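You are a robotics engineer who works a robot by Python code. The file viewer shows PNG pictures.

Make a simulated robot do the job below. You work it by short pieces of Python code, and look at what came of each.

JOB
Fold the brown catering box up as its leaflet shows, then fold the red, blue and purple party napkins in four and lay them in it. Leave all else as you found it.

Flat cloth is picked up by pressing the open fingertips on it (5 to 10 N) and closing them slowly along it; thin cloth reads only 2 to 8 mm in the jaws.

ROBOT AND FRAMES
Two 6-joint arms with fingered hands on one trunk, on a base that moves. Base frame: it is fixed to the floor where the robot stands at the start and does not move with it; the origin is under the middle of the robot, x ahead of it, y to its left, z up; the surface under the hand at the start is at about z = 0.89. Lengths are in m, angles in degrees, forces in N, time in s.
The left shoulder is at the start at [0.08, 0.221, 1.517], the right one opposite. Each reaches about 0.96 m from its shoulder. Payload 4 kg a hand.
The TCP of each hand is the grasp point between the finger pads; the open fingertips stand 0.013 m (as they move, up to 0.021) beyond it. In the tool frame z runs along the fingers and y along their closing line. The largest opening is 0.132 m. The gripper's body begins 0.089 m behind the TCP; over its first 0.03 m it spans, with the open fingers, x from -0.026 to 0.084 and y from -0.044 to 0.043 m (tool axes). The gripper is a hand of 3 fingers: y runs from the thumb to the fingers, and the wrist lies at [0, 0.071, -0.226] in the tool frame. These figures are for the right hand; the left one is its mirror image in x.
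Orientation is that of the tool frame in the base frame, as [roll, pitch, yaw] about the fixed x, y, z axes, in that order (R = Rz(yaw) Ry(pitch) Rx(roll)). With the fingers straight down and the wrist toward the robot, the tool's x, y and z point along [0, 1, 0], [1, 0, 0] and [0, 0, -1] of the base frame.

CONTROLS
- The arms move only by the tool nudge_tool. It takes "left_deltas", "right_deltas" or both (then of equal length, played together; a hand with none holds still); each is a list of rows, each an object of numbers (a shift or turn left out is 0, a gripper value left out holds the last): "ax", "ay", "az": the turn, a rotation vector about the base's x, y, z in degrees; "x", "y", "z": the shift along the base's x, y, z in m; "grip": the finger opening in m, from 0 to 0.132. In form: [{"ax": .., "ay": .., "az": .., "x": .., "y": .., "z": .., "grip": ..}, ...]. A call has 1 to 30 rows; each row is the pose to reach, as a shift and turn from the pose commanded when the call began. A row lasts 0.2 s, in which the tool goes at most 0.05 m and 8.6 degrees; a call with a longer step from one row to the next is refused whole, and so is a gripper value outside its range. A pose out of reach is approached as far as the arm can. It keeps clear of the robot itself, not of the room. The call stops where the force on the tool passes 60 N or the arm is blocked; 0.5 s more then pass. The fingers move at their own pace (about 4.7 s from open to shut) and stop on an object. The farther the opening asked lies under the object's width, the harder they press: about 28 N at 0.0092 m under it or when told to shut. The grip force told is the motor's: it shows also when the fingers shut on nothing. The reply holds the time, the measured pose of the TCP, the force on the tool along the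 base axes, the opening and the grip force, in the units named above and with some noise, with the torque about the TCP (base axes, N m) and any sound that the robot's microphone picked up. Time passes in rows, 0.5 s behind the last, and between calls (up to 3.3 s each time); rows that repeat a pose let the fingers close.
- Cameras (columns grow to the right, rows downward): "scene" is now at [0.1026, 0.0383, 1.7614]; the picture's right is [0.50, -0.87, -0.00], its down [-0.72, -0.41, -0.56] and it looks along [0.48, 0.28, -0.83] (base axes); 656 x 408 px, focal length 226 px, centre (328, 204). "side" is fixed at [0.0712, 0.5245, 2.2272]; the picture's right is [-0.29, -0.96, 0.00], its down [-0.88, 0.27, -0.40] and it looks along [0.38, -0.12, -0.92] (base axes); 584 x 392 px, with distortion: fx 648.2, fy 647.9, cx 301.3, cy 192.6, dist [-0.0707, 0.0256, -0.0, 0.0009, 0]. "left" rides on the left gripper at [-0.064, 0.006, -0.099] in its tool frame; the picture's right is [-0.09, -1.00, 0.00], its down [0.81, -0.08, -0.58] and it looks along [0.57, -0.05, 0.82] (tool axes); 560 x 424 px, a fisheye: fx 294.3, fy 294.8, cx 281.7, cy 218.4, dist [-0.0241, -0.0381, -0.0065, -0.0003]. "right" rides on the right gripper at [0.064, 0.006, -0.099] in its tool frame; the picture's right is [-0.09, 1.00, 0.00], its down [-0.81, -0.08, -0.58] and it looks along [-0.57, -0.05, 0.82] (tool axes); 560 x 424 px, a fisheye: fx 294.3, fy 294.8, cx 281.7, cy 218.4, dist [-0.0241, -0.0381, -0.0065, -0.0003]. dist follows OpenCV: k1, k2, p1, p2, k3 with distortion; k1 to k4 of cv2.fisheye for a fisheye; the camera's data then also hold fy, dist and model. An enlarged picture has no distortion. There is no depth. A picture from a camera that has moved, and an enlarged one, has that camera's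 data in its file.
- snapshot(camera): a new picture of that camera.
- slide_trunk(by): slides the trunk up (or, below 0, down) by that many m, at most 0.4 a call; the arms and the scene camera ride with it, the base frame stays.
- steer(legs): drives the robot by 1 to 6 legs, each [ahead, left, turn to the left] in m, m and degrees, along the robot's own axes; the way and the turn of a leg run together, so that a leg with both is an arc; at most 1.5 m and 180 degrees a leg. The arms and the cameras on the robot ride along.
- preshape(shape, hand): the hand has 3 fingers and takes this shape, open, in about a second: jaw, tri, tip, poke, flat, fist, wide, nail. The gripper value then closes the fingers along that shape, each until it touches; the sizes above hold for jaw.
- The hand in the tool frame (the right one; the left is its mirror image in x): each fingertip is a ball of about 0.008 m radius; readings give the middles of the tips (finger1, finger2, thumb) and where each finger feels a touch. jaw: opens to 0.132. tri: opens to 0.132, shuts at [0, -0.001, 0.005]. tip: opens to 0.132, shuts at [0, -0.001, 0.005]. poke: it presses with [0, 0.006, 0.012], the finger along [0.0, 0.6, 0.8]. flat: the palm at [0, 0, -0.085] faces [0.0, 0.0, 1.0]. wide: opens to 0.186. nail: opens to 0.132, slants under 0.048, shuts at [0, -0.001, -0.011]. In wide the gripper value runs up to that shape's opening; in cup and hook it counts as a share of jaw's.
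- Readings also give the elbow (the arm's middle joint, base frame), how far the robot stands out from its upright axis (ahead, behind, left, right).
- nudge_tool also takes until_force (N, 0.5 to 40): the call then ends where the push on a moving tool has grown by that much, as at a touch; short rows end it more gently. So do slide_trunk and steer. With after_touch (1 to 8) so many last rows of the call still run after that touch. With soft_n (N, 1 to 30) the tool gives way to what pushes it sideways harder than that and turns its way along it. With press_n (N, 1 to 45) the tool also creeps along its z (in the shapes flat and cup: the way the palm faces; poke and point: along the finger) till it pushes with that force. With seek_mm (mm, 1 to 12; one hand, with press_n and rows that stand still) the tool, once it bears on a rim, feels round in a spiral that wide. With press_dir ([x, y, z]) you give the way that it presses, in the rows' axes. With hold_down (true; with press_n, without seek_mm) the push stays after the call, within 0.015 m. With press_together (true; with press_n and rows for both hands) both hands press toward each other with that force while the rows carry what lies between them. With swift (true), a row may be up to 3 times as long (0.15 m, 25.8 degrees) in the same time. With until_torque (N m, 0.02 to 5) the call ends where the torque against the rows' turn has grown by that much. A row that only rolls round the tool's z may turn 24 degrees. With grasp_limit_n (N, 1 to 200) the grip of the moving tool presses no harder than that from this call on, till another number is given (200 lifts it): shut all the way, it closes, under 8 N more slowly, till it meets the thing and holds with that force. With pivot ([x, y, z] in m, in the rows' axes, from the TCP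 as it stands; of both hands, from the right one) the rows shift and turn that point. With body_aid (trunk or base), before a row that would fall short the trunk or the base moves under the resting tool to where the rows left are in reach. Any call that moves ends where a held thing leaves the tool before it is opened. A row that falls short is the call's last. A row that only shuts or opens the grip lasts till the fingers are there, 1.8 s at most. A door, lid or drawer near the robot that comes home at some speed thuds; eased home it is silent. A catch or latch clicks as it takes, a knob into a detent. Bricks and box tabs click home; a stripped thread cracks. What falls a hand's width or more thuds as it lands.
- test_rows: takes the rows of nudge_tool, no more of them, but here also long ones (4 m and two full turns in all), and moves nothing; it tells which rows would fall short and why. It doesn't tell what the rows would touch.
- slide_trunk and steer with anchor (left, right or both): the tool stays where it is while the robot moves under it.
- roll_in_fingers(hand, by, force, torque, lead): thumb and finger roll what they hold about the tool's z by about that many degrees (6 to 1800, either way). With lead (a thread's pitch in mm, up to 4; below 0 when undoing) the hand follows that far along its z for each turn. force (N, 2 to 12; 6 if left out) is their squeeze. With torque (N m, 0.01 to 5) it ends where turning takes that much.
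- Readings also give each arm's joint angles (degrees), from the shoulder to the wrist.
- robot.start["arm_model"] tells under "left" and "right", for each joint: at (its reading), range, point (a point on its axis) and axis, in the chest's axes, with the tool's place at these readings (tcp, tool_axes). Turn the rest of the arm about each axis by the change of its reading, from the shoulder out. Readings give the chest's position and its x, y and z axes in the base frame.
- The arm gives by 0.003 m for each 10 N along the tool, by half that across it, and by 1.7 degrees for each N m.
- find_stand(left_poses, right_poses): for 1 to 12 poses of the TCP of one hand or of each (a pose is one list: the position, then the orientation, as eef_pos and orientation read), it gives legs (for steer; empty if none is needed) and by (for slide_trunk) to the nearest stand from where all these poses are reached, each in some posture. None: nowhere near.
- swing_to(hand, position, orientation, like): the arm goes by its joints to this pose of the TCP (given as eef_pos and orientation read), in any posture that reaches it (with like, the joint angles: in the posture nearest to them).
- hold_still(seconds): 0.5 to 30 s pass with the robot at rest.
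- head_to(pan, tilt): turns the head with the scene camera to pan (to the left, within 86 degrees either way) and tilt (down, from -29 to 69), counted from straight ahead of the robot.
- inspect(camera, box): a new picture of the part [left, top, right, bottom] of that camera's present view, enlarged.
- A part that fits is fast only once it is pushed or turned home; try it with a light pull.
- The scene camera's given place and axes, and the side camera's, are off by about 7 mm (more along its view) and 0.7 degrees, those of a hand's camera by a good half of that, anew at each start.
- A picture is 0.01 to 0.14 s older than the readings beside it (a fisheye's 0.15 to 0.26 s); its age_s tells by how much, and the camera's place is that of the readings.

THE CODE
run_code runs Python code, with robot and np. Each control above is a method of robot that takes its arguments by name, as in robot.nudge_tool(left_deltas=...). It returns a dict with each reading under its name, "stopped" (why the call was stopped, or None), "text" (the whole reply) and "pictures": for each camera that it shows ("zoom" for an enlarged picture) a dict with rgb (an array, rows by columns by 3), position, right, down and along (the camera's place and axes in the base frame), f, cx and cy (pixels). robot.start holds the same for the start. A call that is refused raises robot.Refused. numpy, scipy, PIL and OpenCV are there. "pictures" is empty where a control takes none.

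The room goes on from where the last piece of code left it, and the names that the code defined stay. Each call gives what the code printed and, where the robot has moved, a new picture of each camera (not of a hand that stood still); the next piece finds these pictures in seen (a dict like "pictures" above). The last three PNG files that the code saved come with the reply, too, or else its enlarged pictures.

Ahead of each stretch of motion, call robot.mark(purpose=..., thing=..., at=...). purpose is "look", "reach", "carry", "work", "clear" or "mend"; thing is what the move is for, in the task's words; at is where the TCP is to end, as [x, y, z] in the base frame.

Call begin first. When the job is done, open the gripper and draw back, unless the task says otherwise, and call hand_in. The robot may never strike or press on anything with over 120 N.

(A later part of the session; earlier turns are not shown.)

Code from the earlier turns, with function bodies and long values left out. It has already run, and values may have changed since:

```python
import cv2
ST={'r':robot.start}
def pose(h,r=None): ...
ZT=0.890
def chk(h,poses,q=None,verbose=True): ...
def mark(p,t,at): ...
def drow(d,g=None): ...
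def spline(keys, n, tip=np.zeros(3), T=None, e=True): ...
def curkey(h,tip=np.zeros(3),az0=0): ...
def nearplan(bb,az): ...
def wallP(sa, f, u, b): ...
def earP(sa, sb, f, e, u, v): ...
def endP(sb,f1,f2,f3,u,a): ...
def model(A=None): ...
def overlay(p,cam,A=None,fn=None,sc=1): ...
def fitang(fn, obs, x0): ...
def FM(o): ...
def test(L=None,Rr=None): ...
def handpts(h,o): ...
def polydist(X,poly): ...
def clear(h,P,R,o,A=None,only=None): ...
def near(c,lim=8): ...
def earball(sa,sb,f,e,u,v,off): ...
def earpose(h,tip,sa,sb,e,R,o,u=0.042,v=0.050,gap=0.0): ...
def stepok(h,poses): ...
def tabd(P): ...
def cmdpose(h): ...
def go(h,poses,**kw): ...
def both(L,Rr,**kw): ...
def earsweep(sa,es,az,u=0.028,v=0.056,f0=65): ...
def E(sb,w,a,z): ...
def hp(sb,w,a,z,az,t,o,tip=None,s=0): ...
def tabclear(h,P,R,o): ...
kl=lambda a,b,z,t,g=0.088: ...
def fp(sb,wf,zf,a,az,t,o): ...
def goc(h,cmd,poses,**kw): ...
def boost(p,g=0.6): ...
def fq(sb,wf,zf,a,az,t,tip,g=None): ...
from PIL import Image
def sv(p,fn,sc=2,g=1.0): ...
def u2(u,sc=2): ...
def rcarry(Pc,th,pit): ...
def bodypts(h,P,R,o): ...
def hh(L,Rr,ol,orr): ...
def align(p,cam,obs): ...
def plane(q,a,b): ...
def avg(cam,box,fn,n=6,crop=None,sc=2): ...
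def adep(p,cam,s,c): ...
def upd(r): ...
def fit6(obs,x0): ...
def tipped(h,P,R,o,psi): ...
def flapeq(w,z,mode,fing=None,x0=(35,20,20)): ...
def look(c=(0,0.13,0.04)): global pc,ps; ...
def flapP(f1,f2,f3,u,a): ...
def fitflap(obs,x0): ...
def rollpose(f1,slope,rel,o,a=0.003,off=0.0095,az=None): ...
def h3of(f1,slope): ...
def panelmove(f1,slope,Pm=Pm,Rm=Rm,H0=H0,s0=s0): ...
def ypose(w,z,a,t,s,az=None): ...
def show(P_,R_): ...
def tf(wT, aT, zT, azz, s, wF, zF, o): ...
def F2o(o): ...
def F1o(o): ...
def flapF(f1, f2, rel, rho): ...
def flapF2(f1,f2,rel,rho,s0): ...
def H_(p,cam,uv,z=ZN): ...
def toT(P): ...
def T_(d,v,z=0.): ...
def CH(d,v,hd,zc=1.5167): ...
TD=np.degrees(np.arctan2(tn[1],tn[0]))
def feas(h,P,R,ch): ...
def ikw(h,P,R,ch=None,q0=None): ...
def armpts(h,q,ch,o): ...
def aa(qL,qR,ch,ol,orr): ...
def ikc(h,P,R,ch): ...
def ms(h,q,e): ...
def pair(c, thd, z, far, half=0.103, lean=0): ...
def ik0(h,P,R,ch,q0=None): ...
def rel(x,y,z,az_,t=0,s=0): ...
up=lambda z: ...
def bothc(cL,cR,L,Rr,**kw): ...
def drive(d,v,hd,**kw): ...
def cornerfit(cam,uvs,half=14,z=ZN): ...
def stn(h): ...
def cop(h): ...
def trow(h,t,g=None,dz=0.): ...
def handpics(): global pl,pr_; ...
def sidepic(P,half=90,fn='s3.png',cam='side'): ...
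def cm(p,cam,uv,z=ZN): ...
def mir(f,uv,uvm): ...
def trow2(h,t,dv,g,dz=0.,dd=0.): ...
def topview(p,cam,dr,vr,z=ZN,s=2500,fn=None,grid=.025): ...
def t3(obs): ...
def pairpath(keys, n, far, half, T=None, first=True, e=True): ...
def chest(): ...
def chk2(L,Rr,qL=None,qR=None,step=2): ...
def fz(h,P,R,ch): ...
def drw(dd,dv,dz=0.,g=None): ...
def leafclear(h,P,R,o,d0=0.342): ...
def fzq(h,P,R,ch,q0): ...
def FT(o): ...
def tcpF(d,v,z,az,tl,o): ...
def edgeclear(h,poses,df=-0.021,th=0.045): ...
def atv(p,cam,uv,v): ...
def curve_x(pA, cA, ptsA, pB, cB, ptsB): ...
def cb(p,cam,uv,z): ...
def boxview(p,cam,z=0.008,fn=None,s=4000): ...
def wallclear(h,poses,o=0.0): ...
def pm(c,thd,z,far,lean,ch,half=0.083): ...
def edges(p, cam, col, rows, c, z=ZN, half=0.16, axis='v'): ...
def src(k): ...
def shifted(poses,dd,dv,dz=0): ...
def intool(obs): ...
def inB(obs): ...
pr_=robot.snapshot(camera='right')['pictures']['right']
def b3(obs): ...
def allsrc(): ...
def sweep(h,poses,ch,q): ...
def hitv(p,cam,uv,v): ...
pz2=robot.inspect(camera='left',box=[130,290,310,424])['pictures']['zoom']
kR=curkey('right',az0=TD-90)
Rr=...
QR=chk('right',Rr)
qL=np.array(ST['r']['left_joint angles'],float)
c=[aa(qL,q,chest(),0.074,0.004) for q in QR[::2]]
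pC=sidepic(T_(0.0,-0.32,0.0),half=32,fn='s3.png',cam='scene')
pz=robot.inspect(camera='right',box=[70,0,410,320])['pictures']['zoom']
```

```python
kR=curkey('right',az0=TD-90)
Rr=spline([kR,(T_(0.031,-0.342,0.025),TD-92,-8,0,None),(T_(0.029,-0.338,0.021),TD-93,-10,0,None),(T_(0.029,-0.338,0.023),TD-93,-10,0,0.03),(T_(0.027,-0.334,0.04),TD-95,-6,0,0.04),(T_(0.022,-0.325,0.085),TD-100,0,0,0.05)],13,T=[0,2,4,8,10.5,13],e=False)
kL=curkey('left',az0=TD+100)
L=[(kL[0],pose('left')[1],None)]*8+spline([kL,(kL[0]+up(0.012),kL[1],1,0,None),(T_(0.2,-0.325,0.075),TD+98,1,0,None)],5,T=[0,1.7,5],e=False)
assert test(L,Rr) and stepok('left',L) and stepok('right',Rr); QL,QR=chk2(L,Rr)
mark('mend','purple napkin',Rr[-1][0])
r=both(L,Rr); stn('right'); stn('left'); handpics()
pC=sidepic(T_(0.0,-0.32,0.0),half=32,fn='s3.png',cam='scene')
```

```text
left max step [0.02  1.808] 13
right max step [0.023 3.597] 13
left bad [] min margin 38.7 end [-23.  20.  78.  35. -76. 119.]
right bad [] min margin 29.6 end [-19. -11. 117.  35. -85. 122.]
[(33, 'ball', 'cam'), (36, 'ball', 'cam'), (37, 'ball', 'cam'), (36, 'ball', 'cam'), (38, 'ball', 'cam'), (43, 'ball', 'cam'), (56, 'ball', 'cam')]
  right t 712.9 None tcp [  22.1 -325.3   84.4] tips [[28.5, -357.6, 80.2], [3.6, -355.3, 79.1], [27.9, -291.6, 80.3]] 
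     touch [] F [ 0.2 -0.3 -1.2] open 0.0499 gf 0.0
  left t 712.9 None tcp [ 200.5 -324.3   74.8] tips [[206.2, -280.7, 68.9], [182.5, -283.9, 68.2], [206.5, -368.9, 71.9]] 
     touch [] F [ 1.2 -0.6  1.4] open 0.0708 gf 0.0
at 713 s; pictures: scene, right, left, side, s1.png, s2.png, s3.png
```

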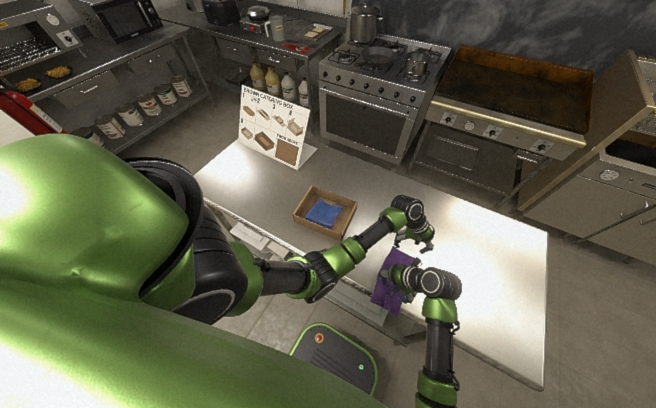

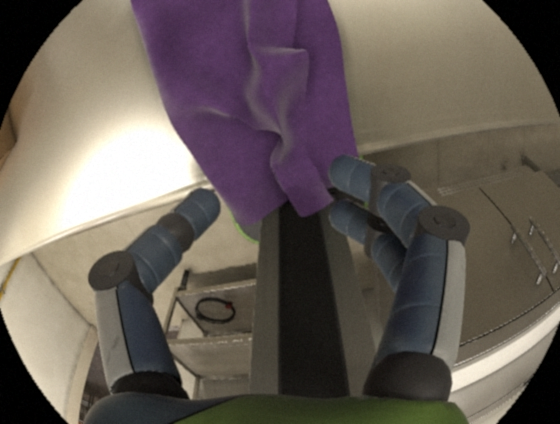

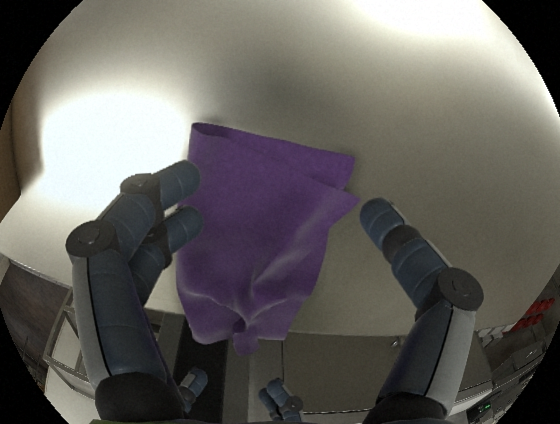

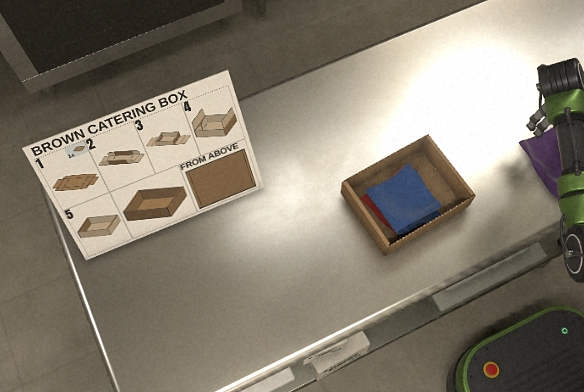

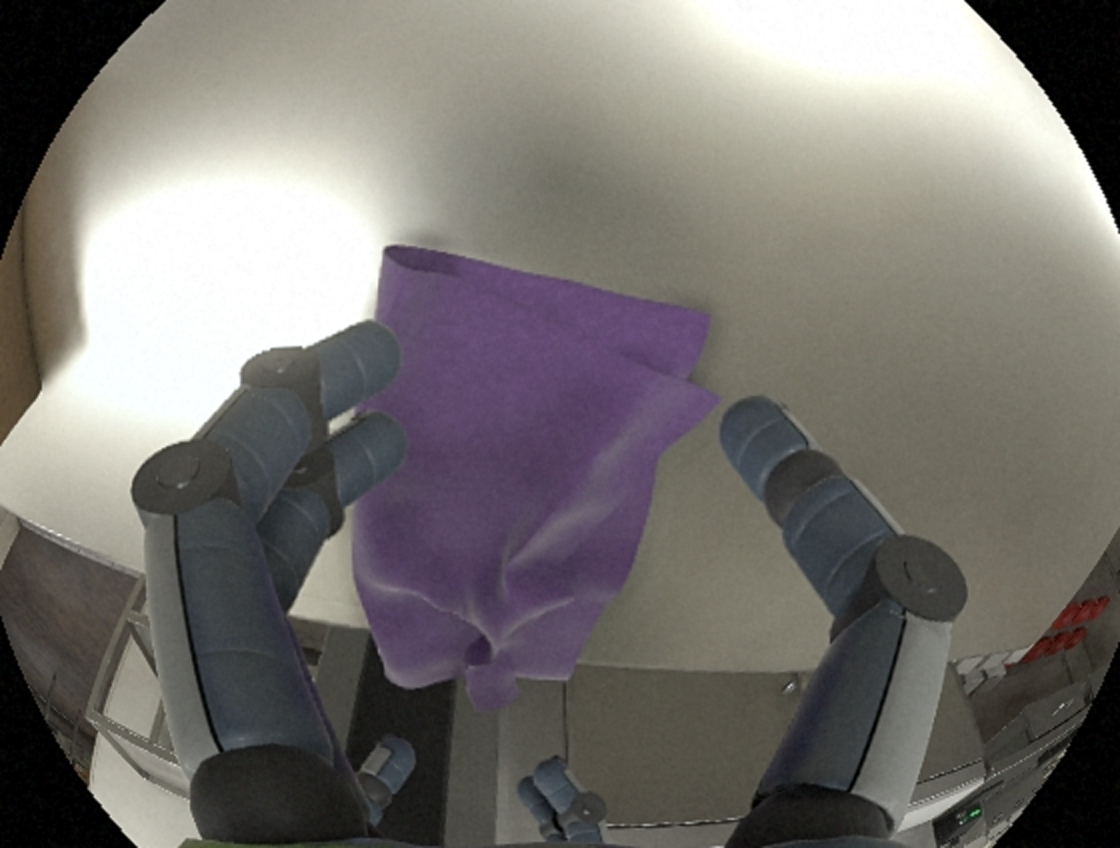

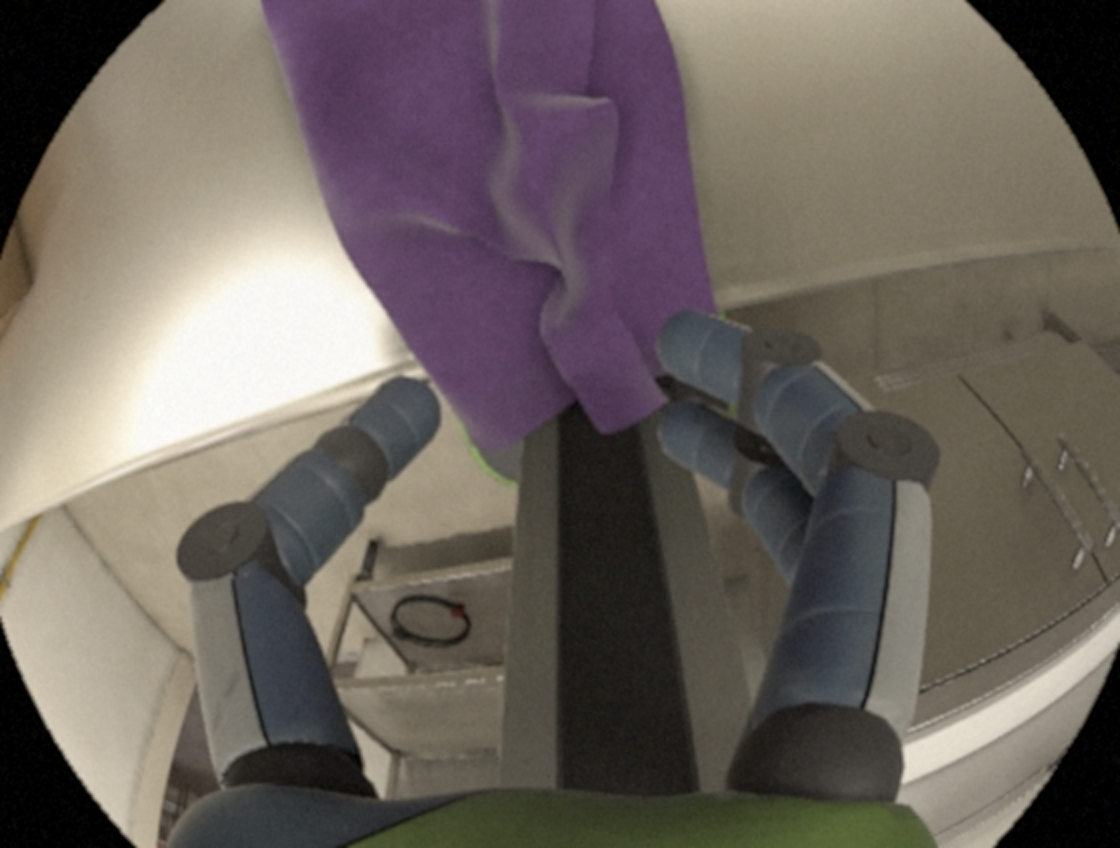

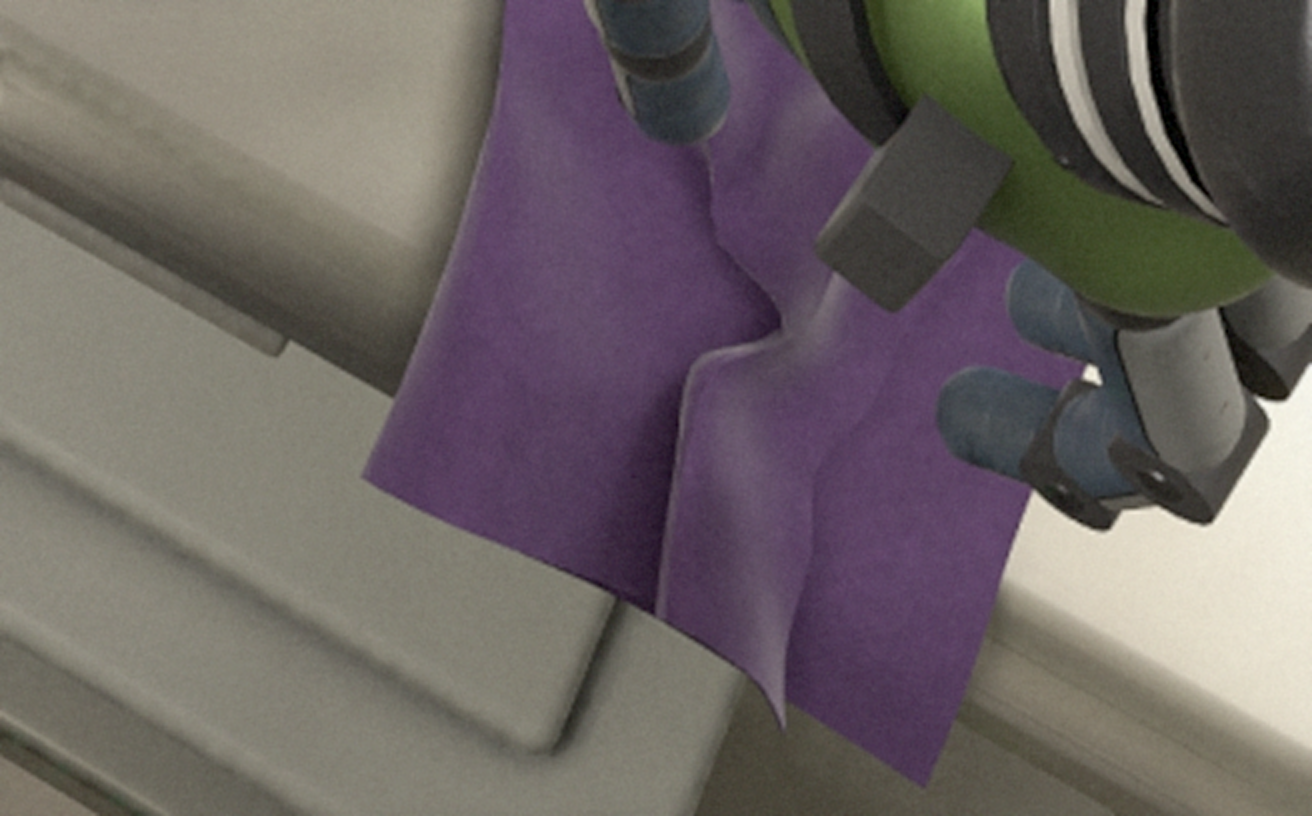

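```python
for nm,a,b in (('ridge end top',(603,434),(657,615)),('corner',(668,402),(786,732)),('kink1',(541,325),(693,365)),('kink2',(563,270),(783,328)),('kink3',(492,195),(715,240)),('fold end',(492,452),(362,477))):
    print(nm,t3([(pr_,'right',a),(pC,'scene',b)]))
pz=robot.inspect(camera='right',box=[150,20,390,250])['pictures']['zoom']
Image.fromarray(cv2.resize(boost(pz,0.55),None,fx=2,fy=2,interpolation=cv2.INTER_CUBIC)).save('s1.png')
pz2=robot.inspect(camera='left',box=[165,230,335,370])['pictures']['zoom']
Image.fromarray(cv2.resize(boost(pz2,0.55),None,fx=2,fy=2,interpolation=cv2.INTER_CUBIC)).save('s2.png')
pC2=sidepic(T_(-0.015,-0.33,0.0),half=20,fn='s3.png',cam='scene')
```

```text
ridge end top (array([ -34.6, -328.3,   16.6]), [[-4.3, 0.3], [9.3, 6.5]])
corner (array([ -36.9, -355.4,    2.4]), [[-1.8, 0.4], [5.5, 2.4]])
kink1 (array([   9.2, -318.2,    8.3]), [[-2.2, 0.1], [4.8, 3.3]])
kink2 (array([  24.8, -330.3,    3.4]), [[-2.1, 0.1], [4.8, 2.9]])
kink3 (array([  48. , -313.2,  -35.6]), [[10.3, 1.6], [-12.3, -19.1]])
fold end (array([ -38.4, -279.2,    4.4]), [[-12.9, -0.6], [21.6, 25.1]])
at 713 s; pictures: s1.png, s2.png, s3.png
```

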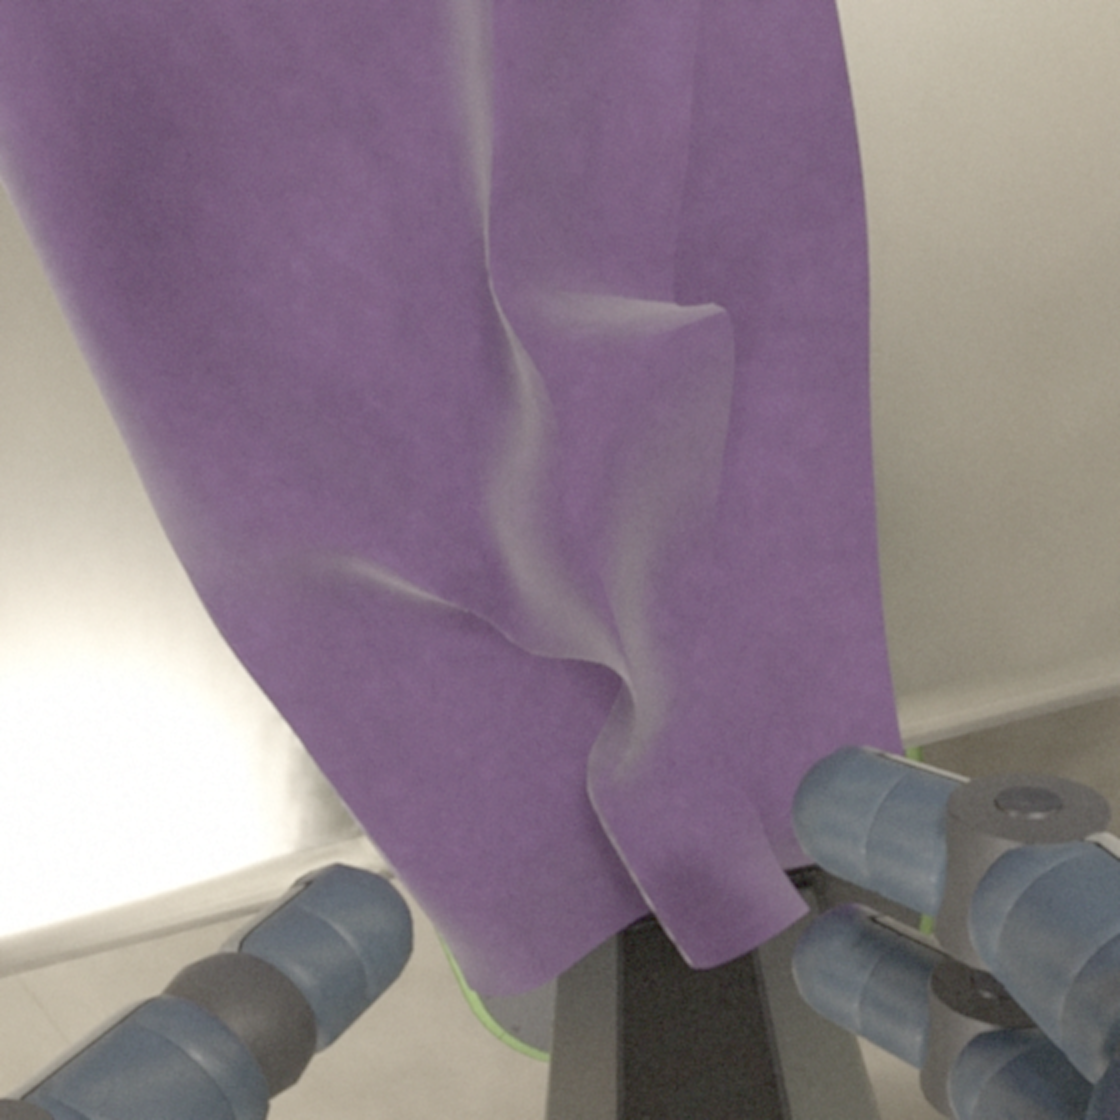

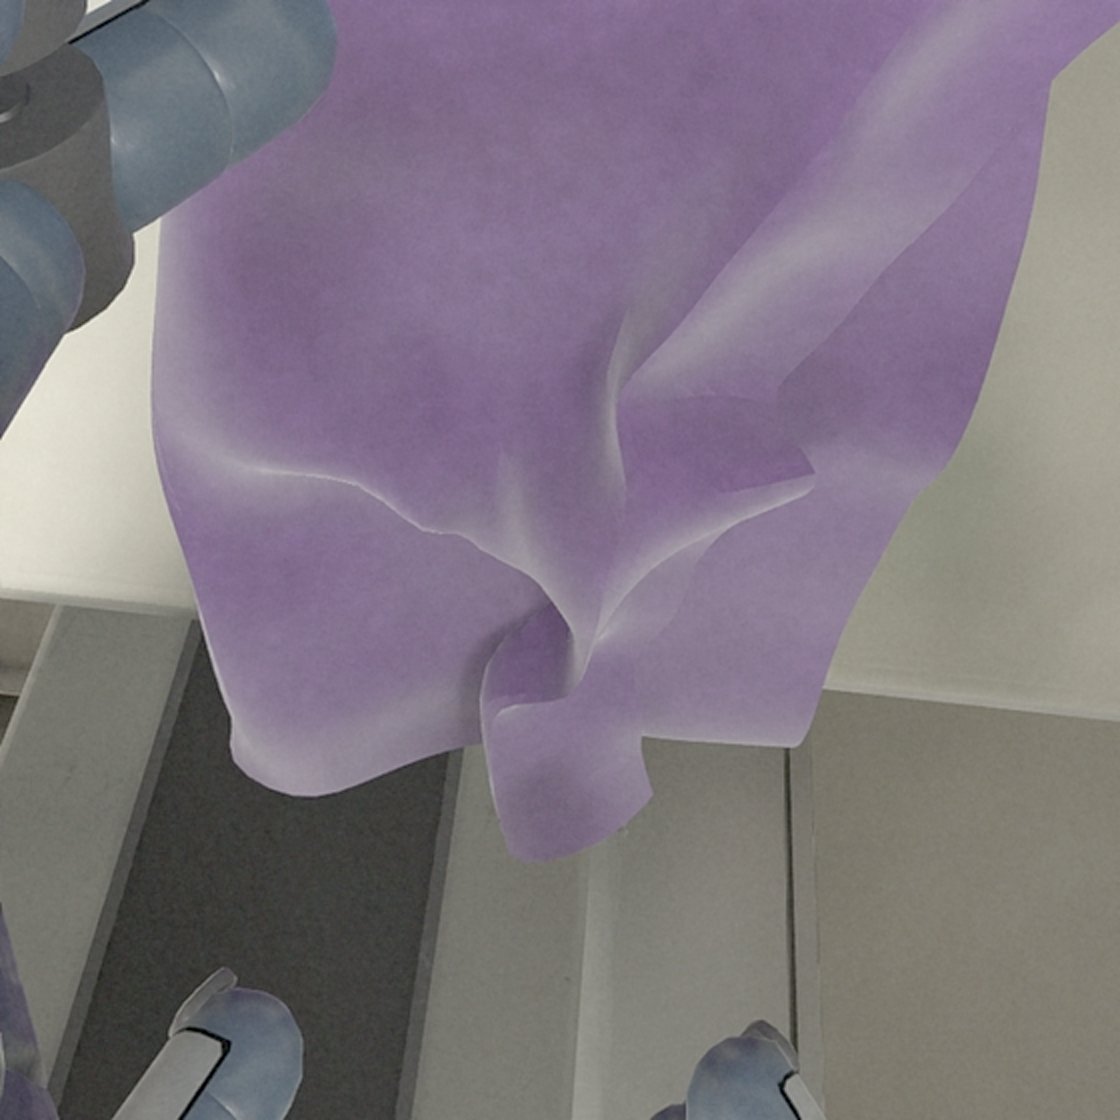

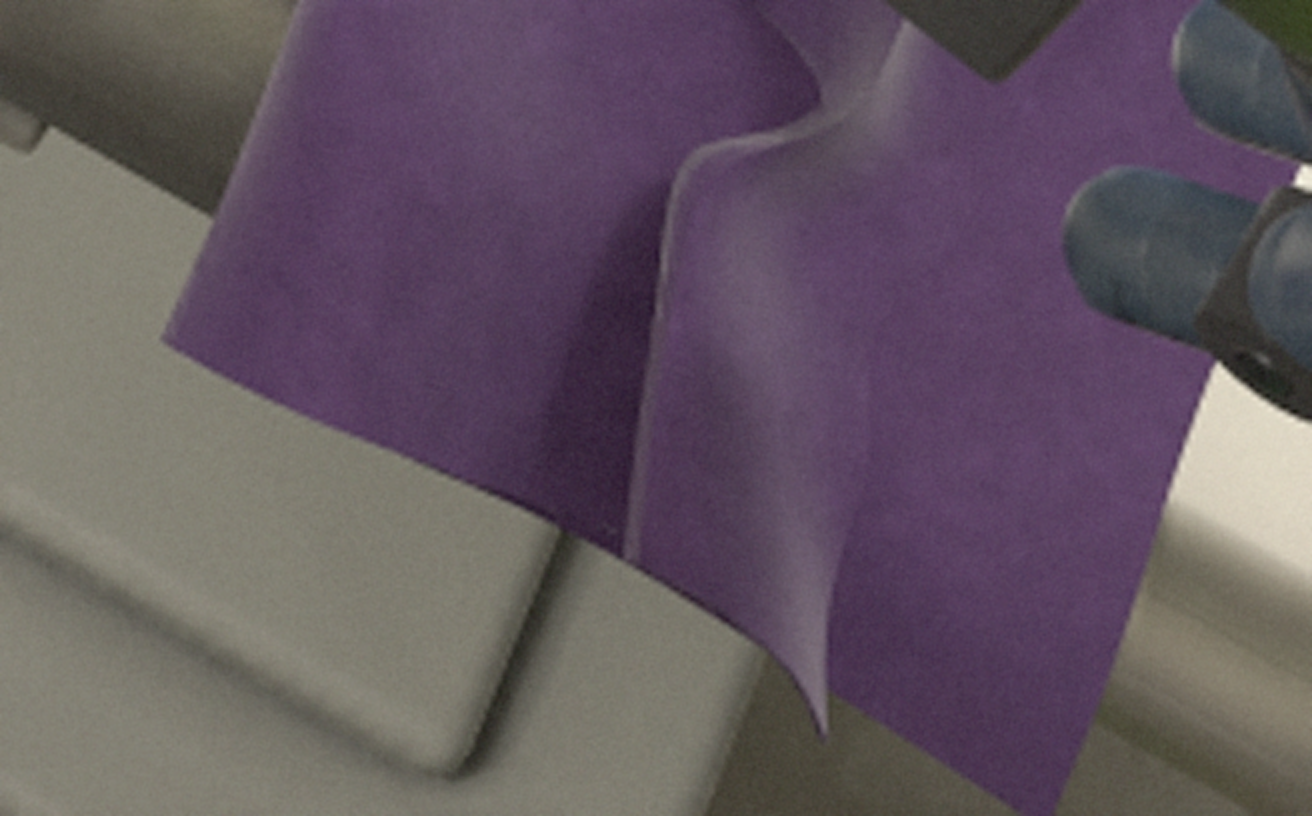

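```python
kR=curkey('right',az0=TD-90); tR=T_(-0.006,-0.326,0.0185)
Rr=spline([kR,(tR+up(0.022),TD-82,0,0,0.04),(tR,TD-79,0,0,0.04)],8,T=[0,5,8])
Rr+=[(Rr[-1][0],Rr[-1][1],g) for g in (0.03,0.02,0.01,0.0)]
assert test(None,Rr) and stepok('right',Rr); QR=chk('right',Rr)
mark('mend','purple napkin',tR)
r=go('right',Rr,grasp_limit_n=4); stn('right'); handpics()
pC=sidepic(T_(0.0,-0.32,0.0),half=32,fn='s3.png',cam='scene')
```

```text
right max step [0.013 4.651] 12
right bad [] min margin 25.7 end [-19. -12. 107.  40. -89.  99.]
  right t 717.1 None tcp [  -6.2 -325.8   19.1] tips [[7.8, -336.9, 13.6], [-15.2, -342.6, 15.4], [-8.6, -312.3, 16.5]] 
     touch [] F [ 0.2 -0.4 -0.2] open 0.0145 gf 3.7
at 717 s; pictures: scene, right, side, s1.png, s2.png, s3.png
```

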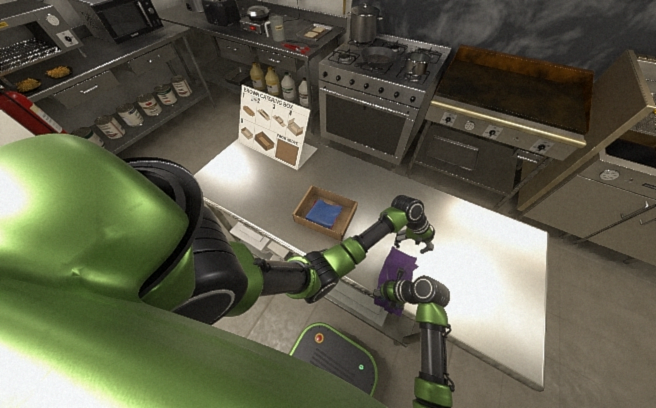

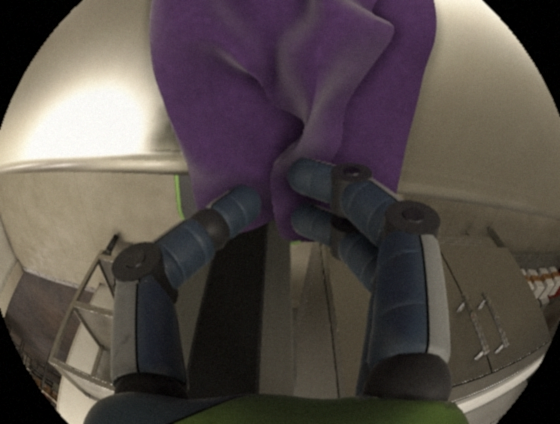

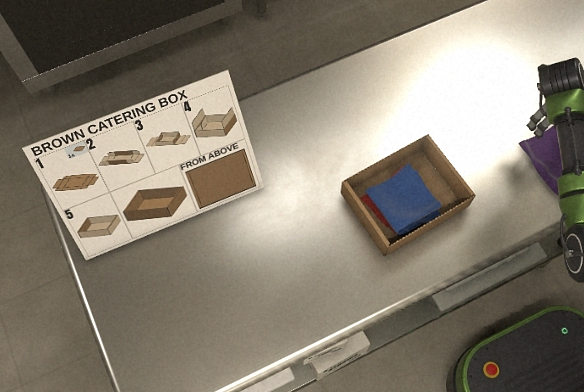

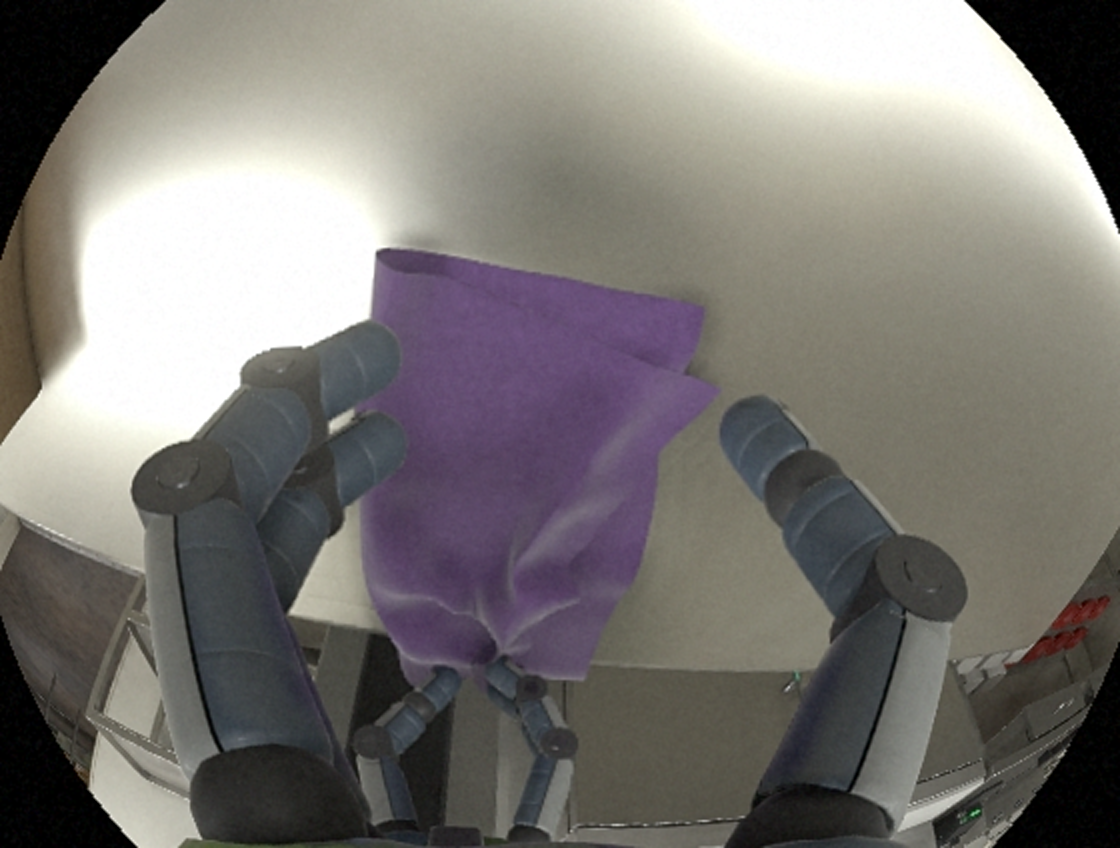

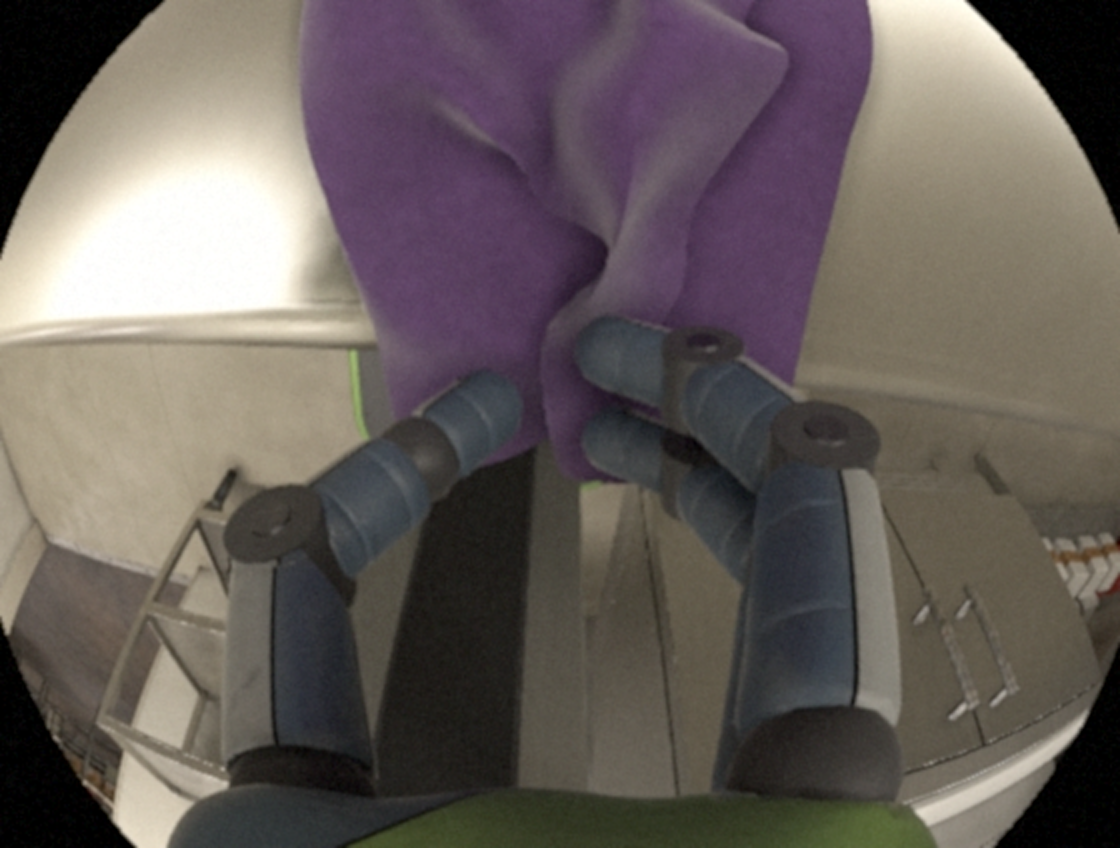

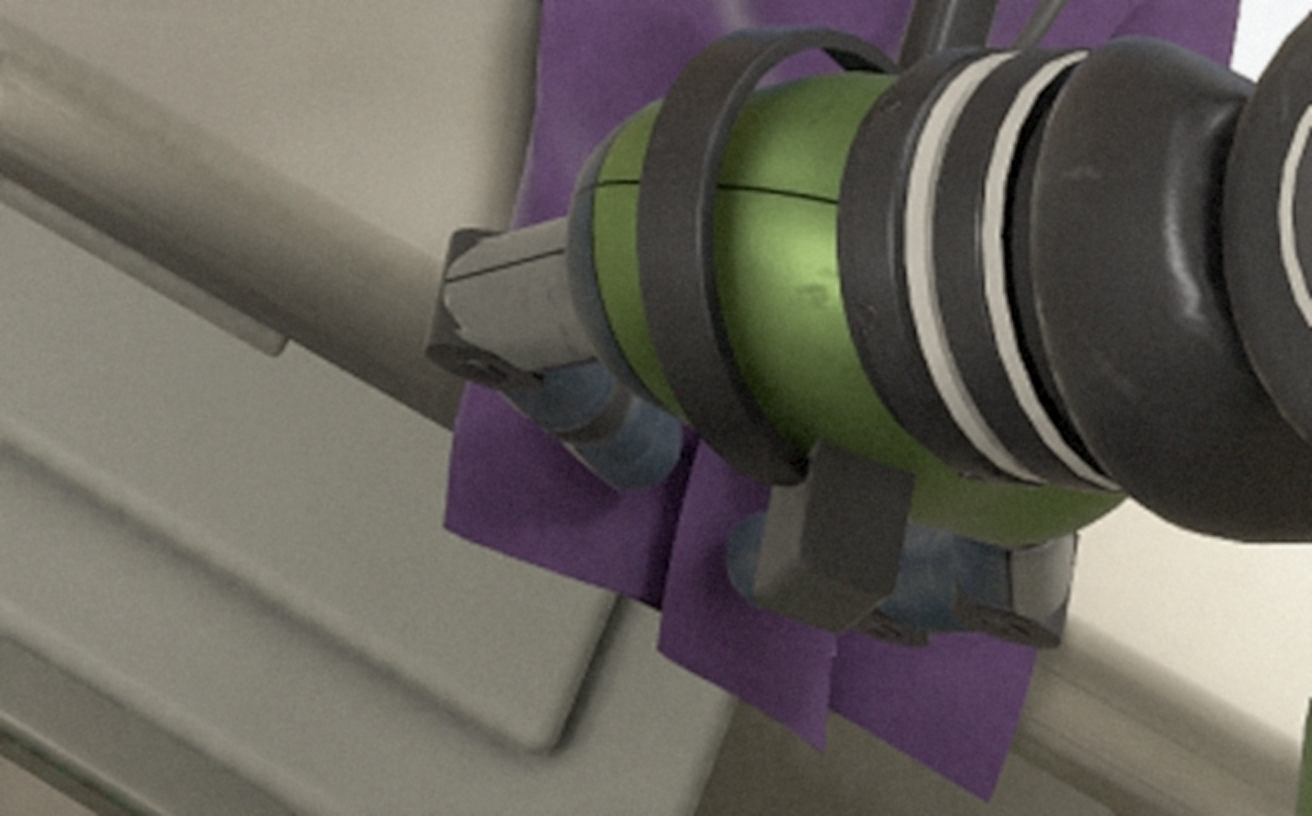

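```python
pz=robot.inspect(camera='right',box=[200,110,380,270])['pictures']['zoom']
Image.fromarray(cv2.resize(boost(pz,0.5),None,fx=2,fy=2,interpolation=cv2.INTER_CUBIC)).save('s1.png')
pz2=robot.inspect(camera='left',box=[185,280,305,380])['pictures']['zoom']
Image.fromarray(cv2.resize(boost(pz2,0.5),None,fx=2,fy=2,interpolation=cv2.INTER_CUBIC)).save('s2.png')
rr=robot.snapshot(camera='right'); print(rr['text'][:1500])
```

```text
taken
at 717 s; pictures: s1.png, s2.png
```

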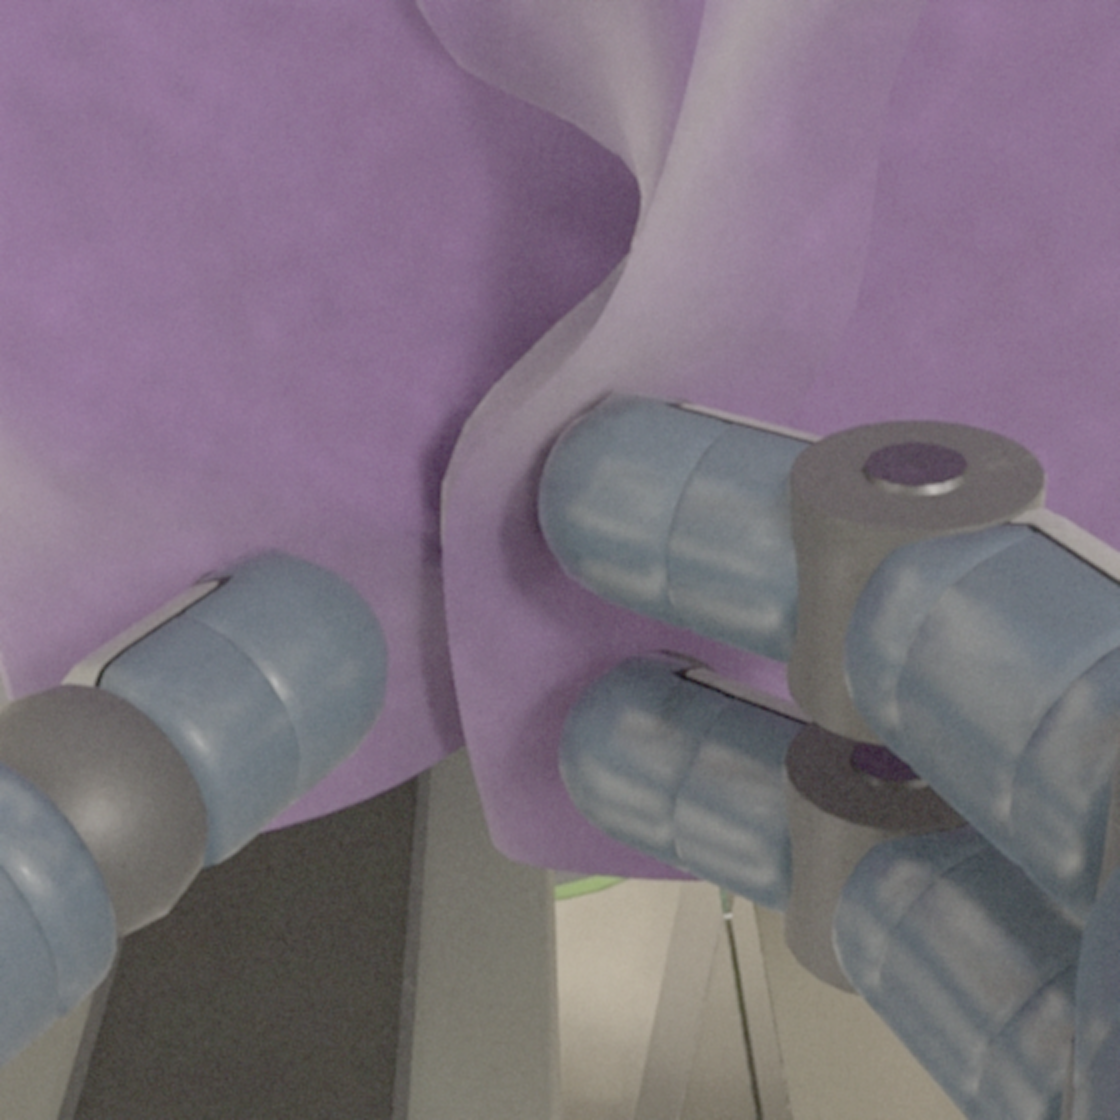

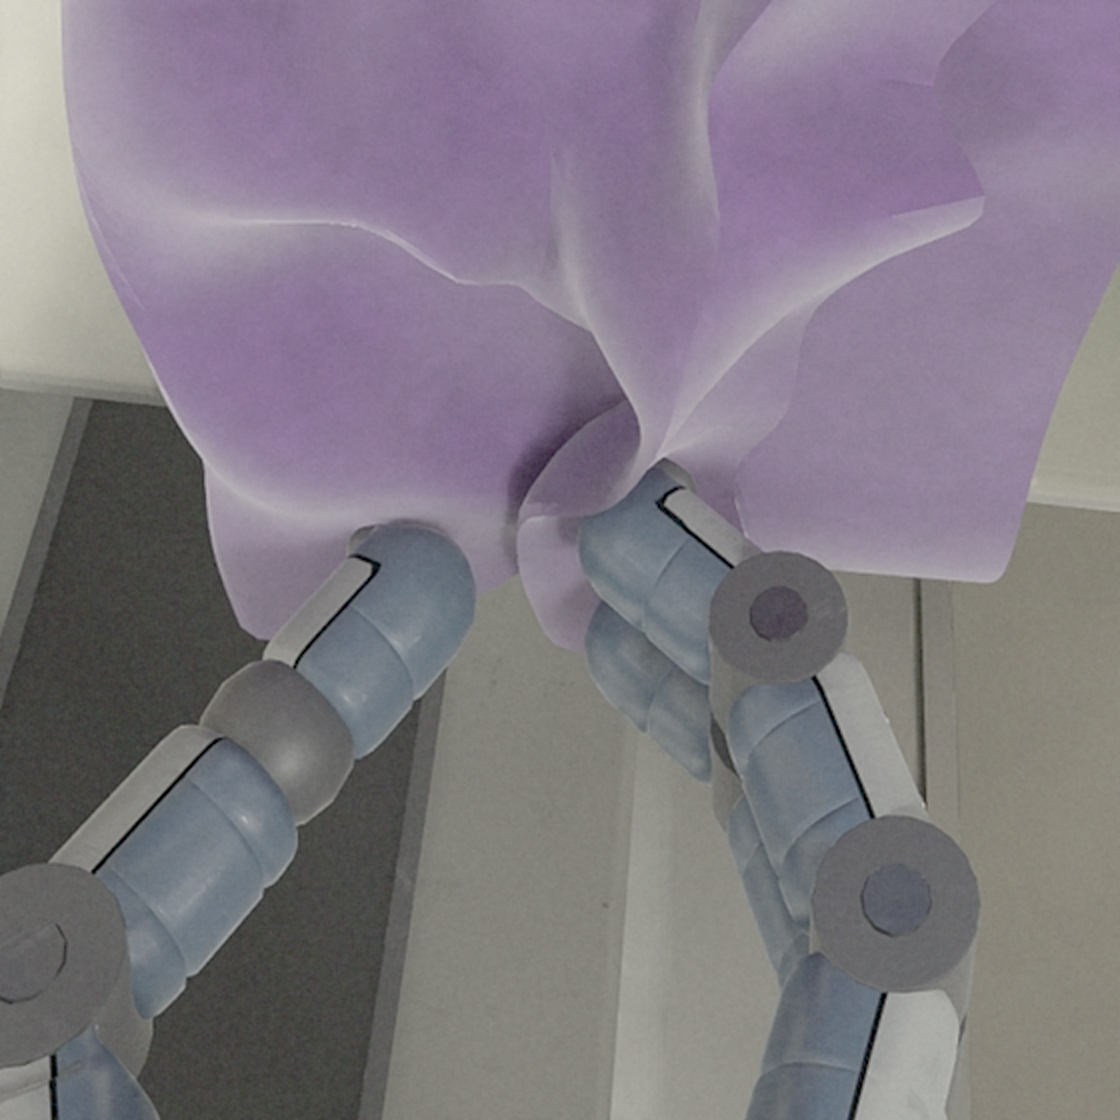

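```python
r=upd(robot.nudge_tool(right_deltas=[drw(0,0.001,-0.004),drw(0,0.003,-0.0045,0.008),drw(0,0.004,-0.0045,0.0),drw(0,0.004,-0.0045,0.0),drw(0,0.004,-0.0045,0.0)],grasp_limit_n=7)); stn('right')
if r['right_opening']<0.009:
    kR=curkey('right',az0=TD-80)
    Rr=spline([kR,(T_(-0.007,-0.319,0.03),TD-81,0,0,None),(T_(-0.008,-0.310,0.052),TD-85,0,0,None)],6)
    mark('mend','purple napkin',Rr[-1][0]); r=go('right',Rr); stn('right')
handpics()
pC=sidepic(T_(0.0,-0.32,0.0),half=32,fn='s3.png',cam='scene')
```

```text
right t 718.6 None tcp [  -6.3 -321.9   14.8] tips [[7.8, -327.5, 11.3], [-16.5, -330.3, 11.9], [-7.7, -314.8, 12.8]] 
     touch [] F [0.5 0.  0.8] open 0.0067 gf 6.7
  EXTRA stopped in row 5 (right hand) the held thing left the tool; the commanded pose is now the measured one
  right t 720.1 stopped in row 5 (right hand): the held thing left the tool; the commanded pose is now the measured one tcp [  -7.6 -313.8   43.7] tips [[5.4, -319.0, 38.7], [-18.1, -319.5, 38.1], [-7.9, -305.8, 40.2]] 
     touch [] F [ 0.4 -0.3 -0.9] open 0.0 gf 0.1
at 720 s; pictures: scene, right, side, s1.png, s2.png, s3.png
```

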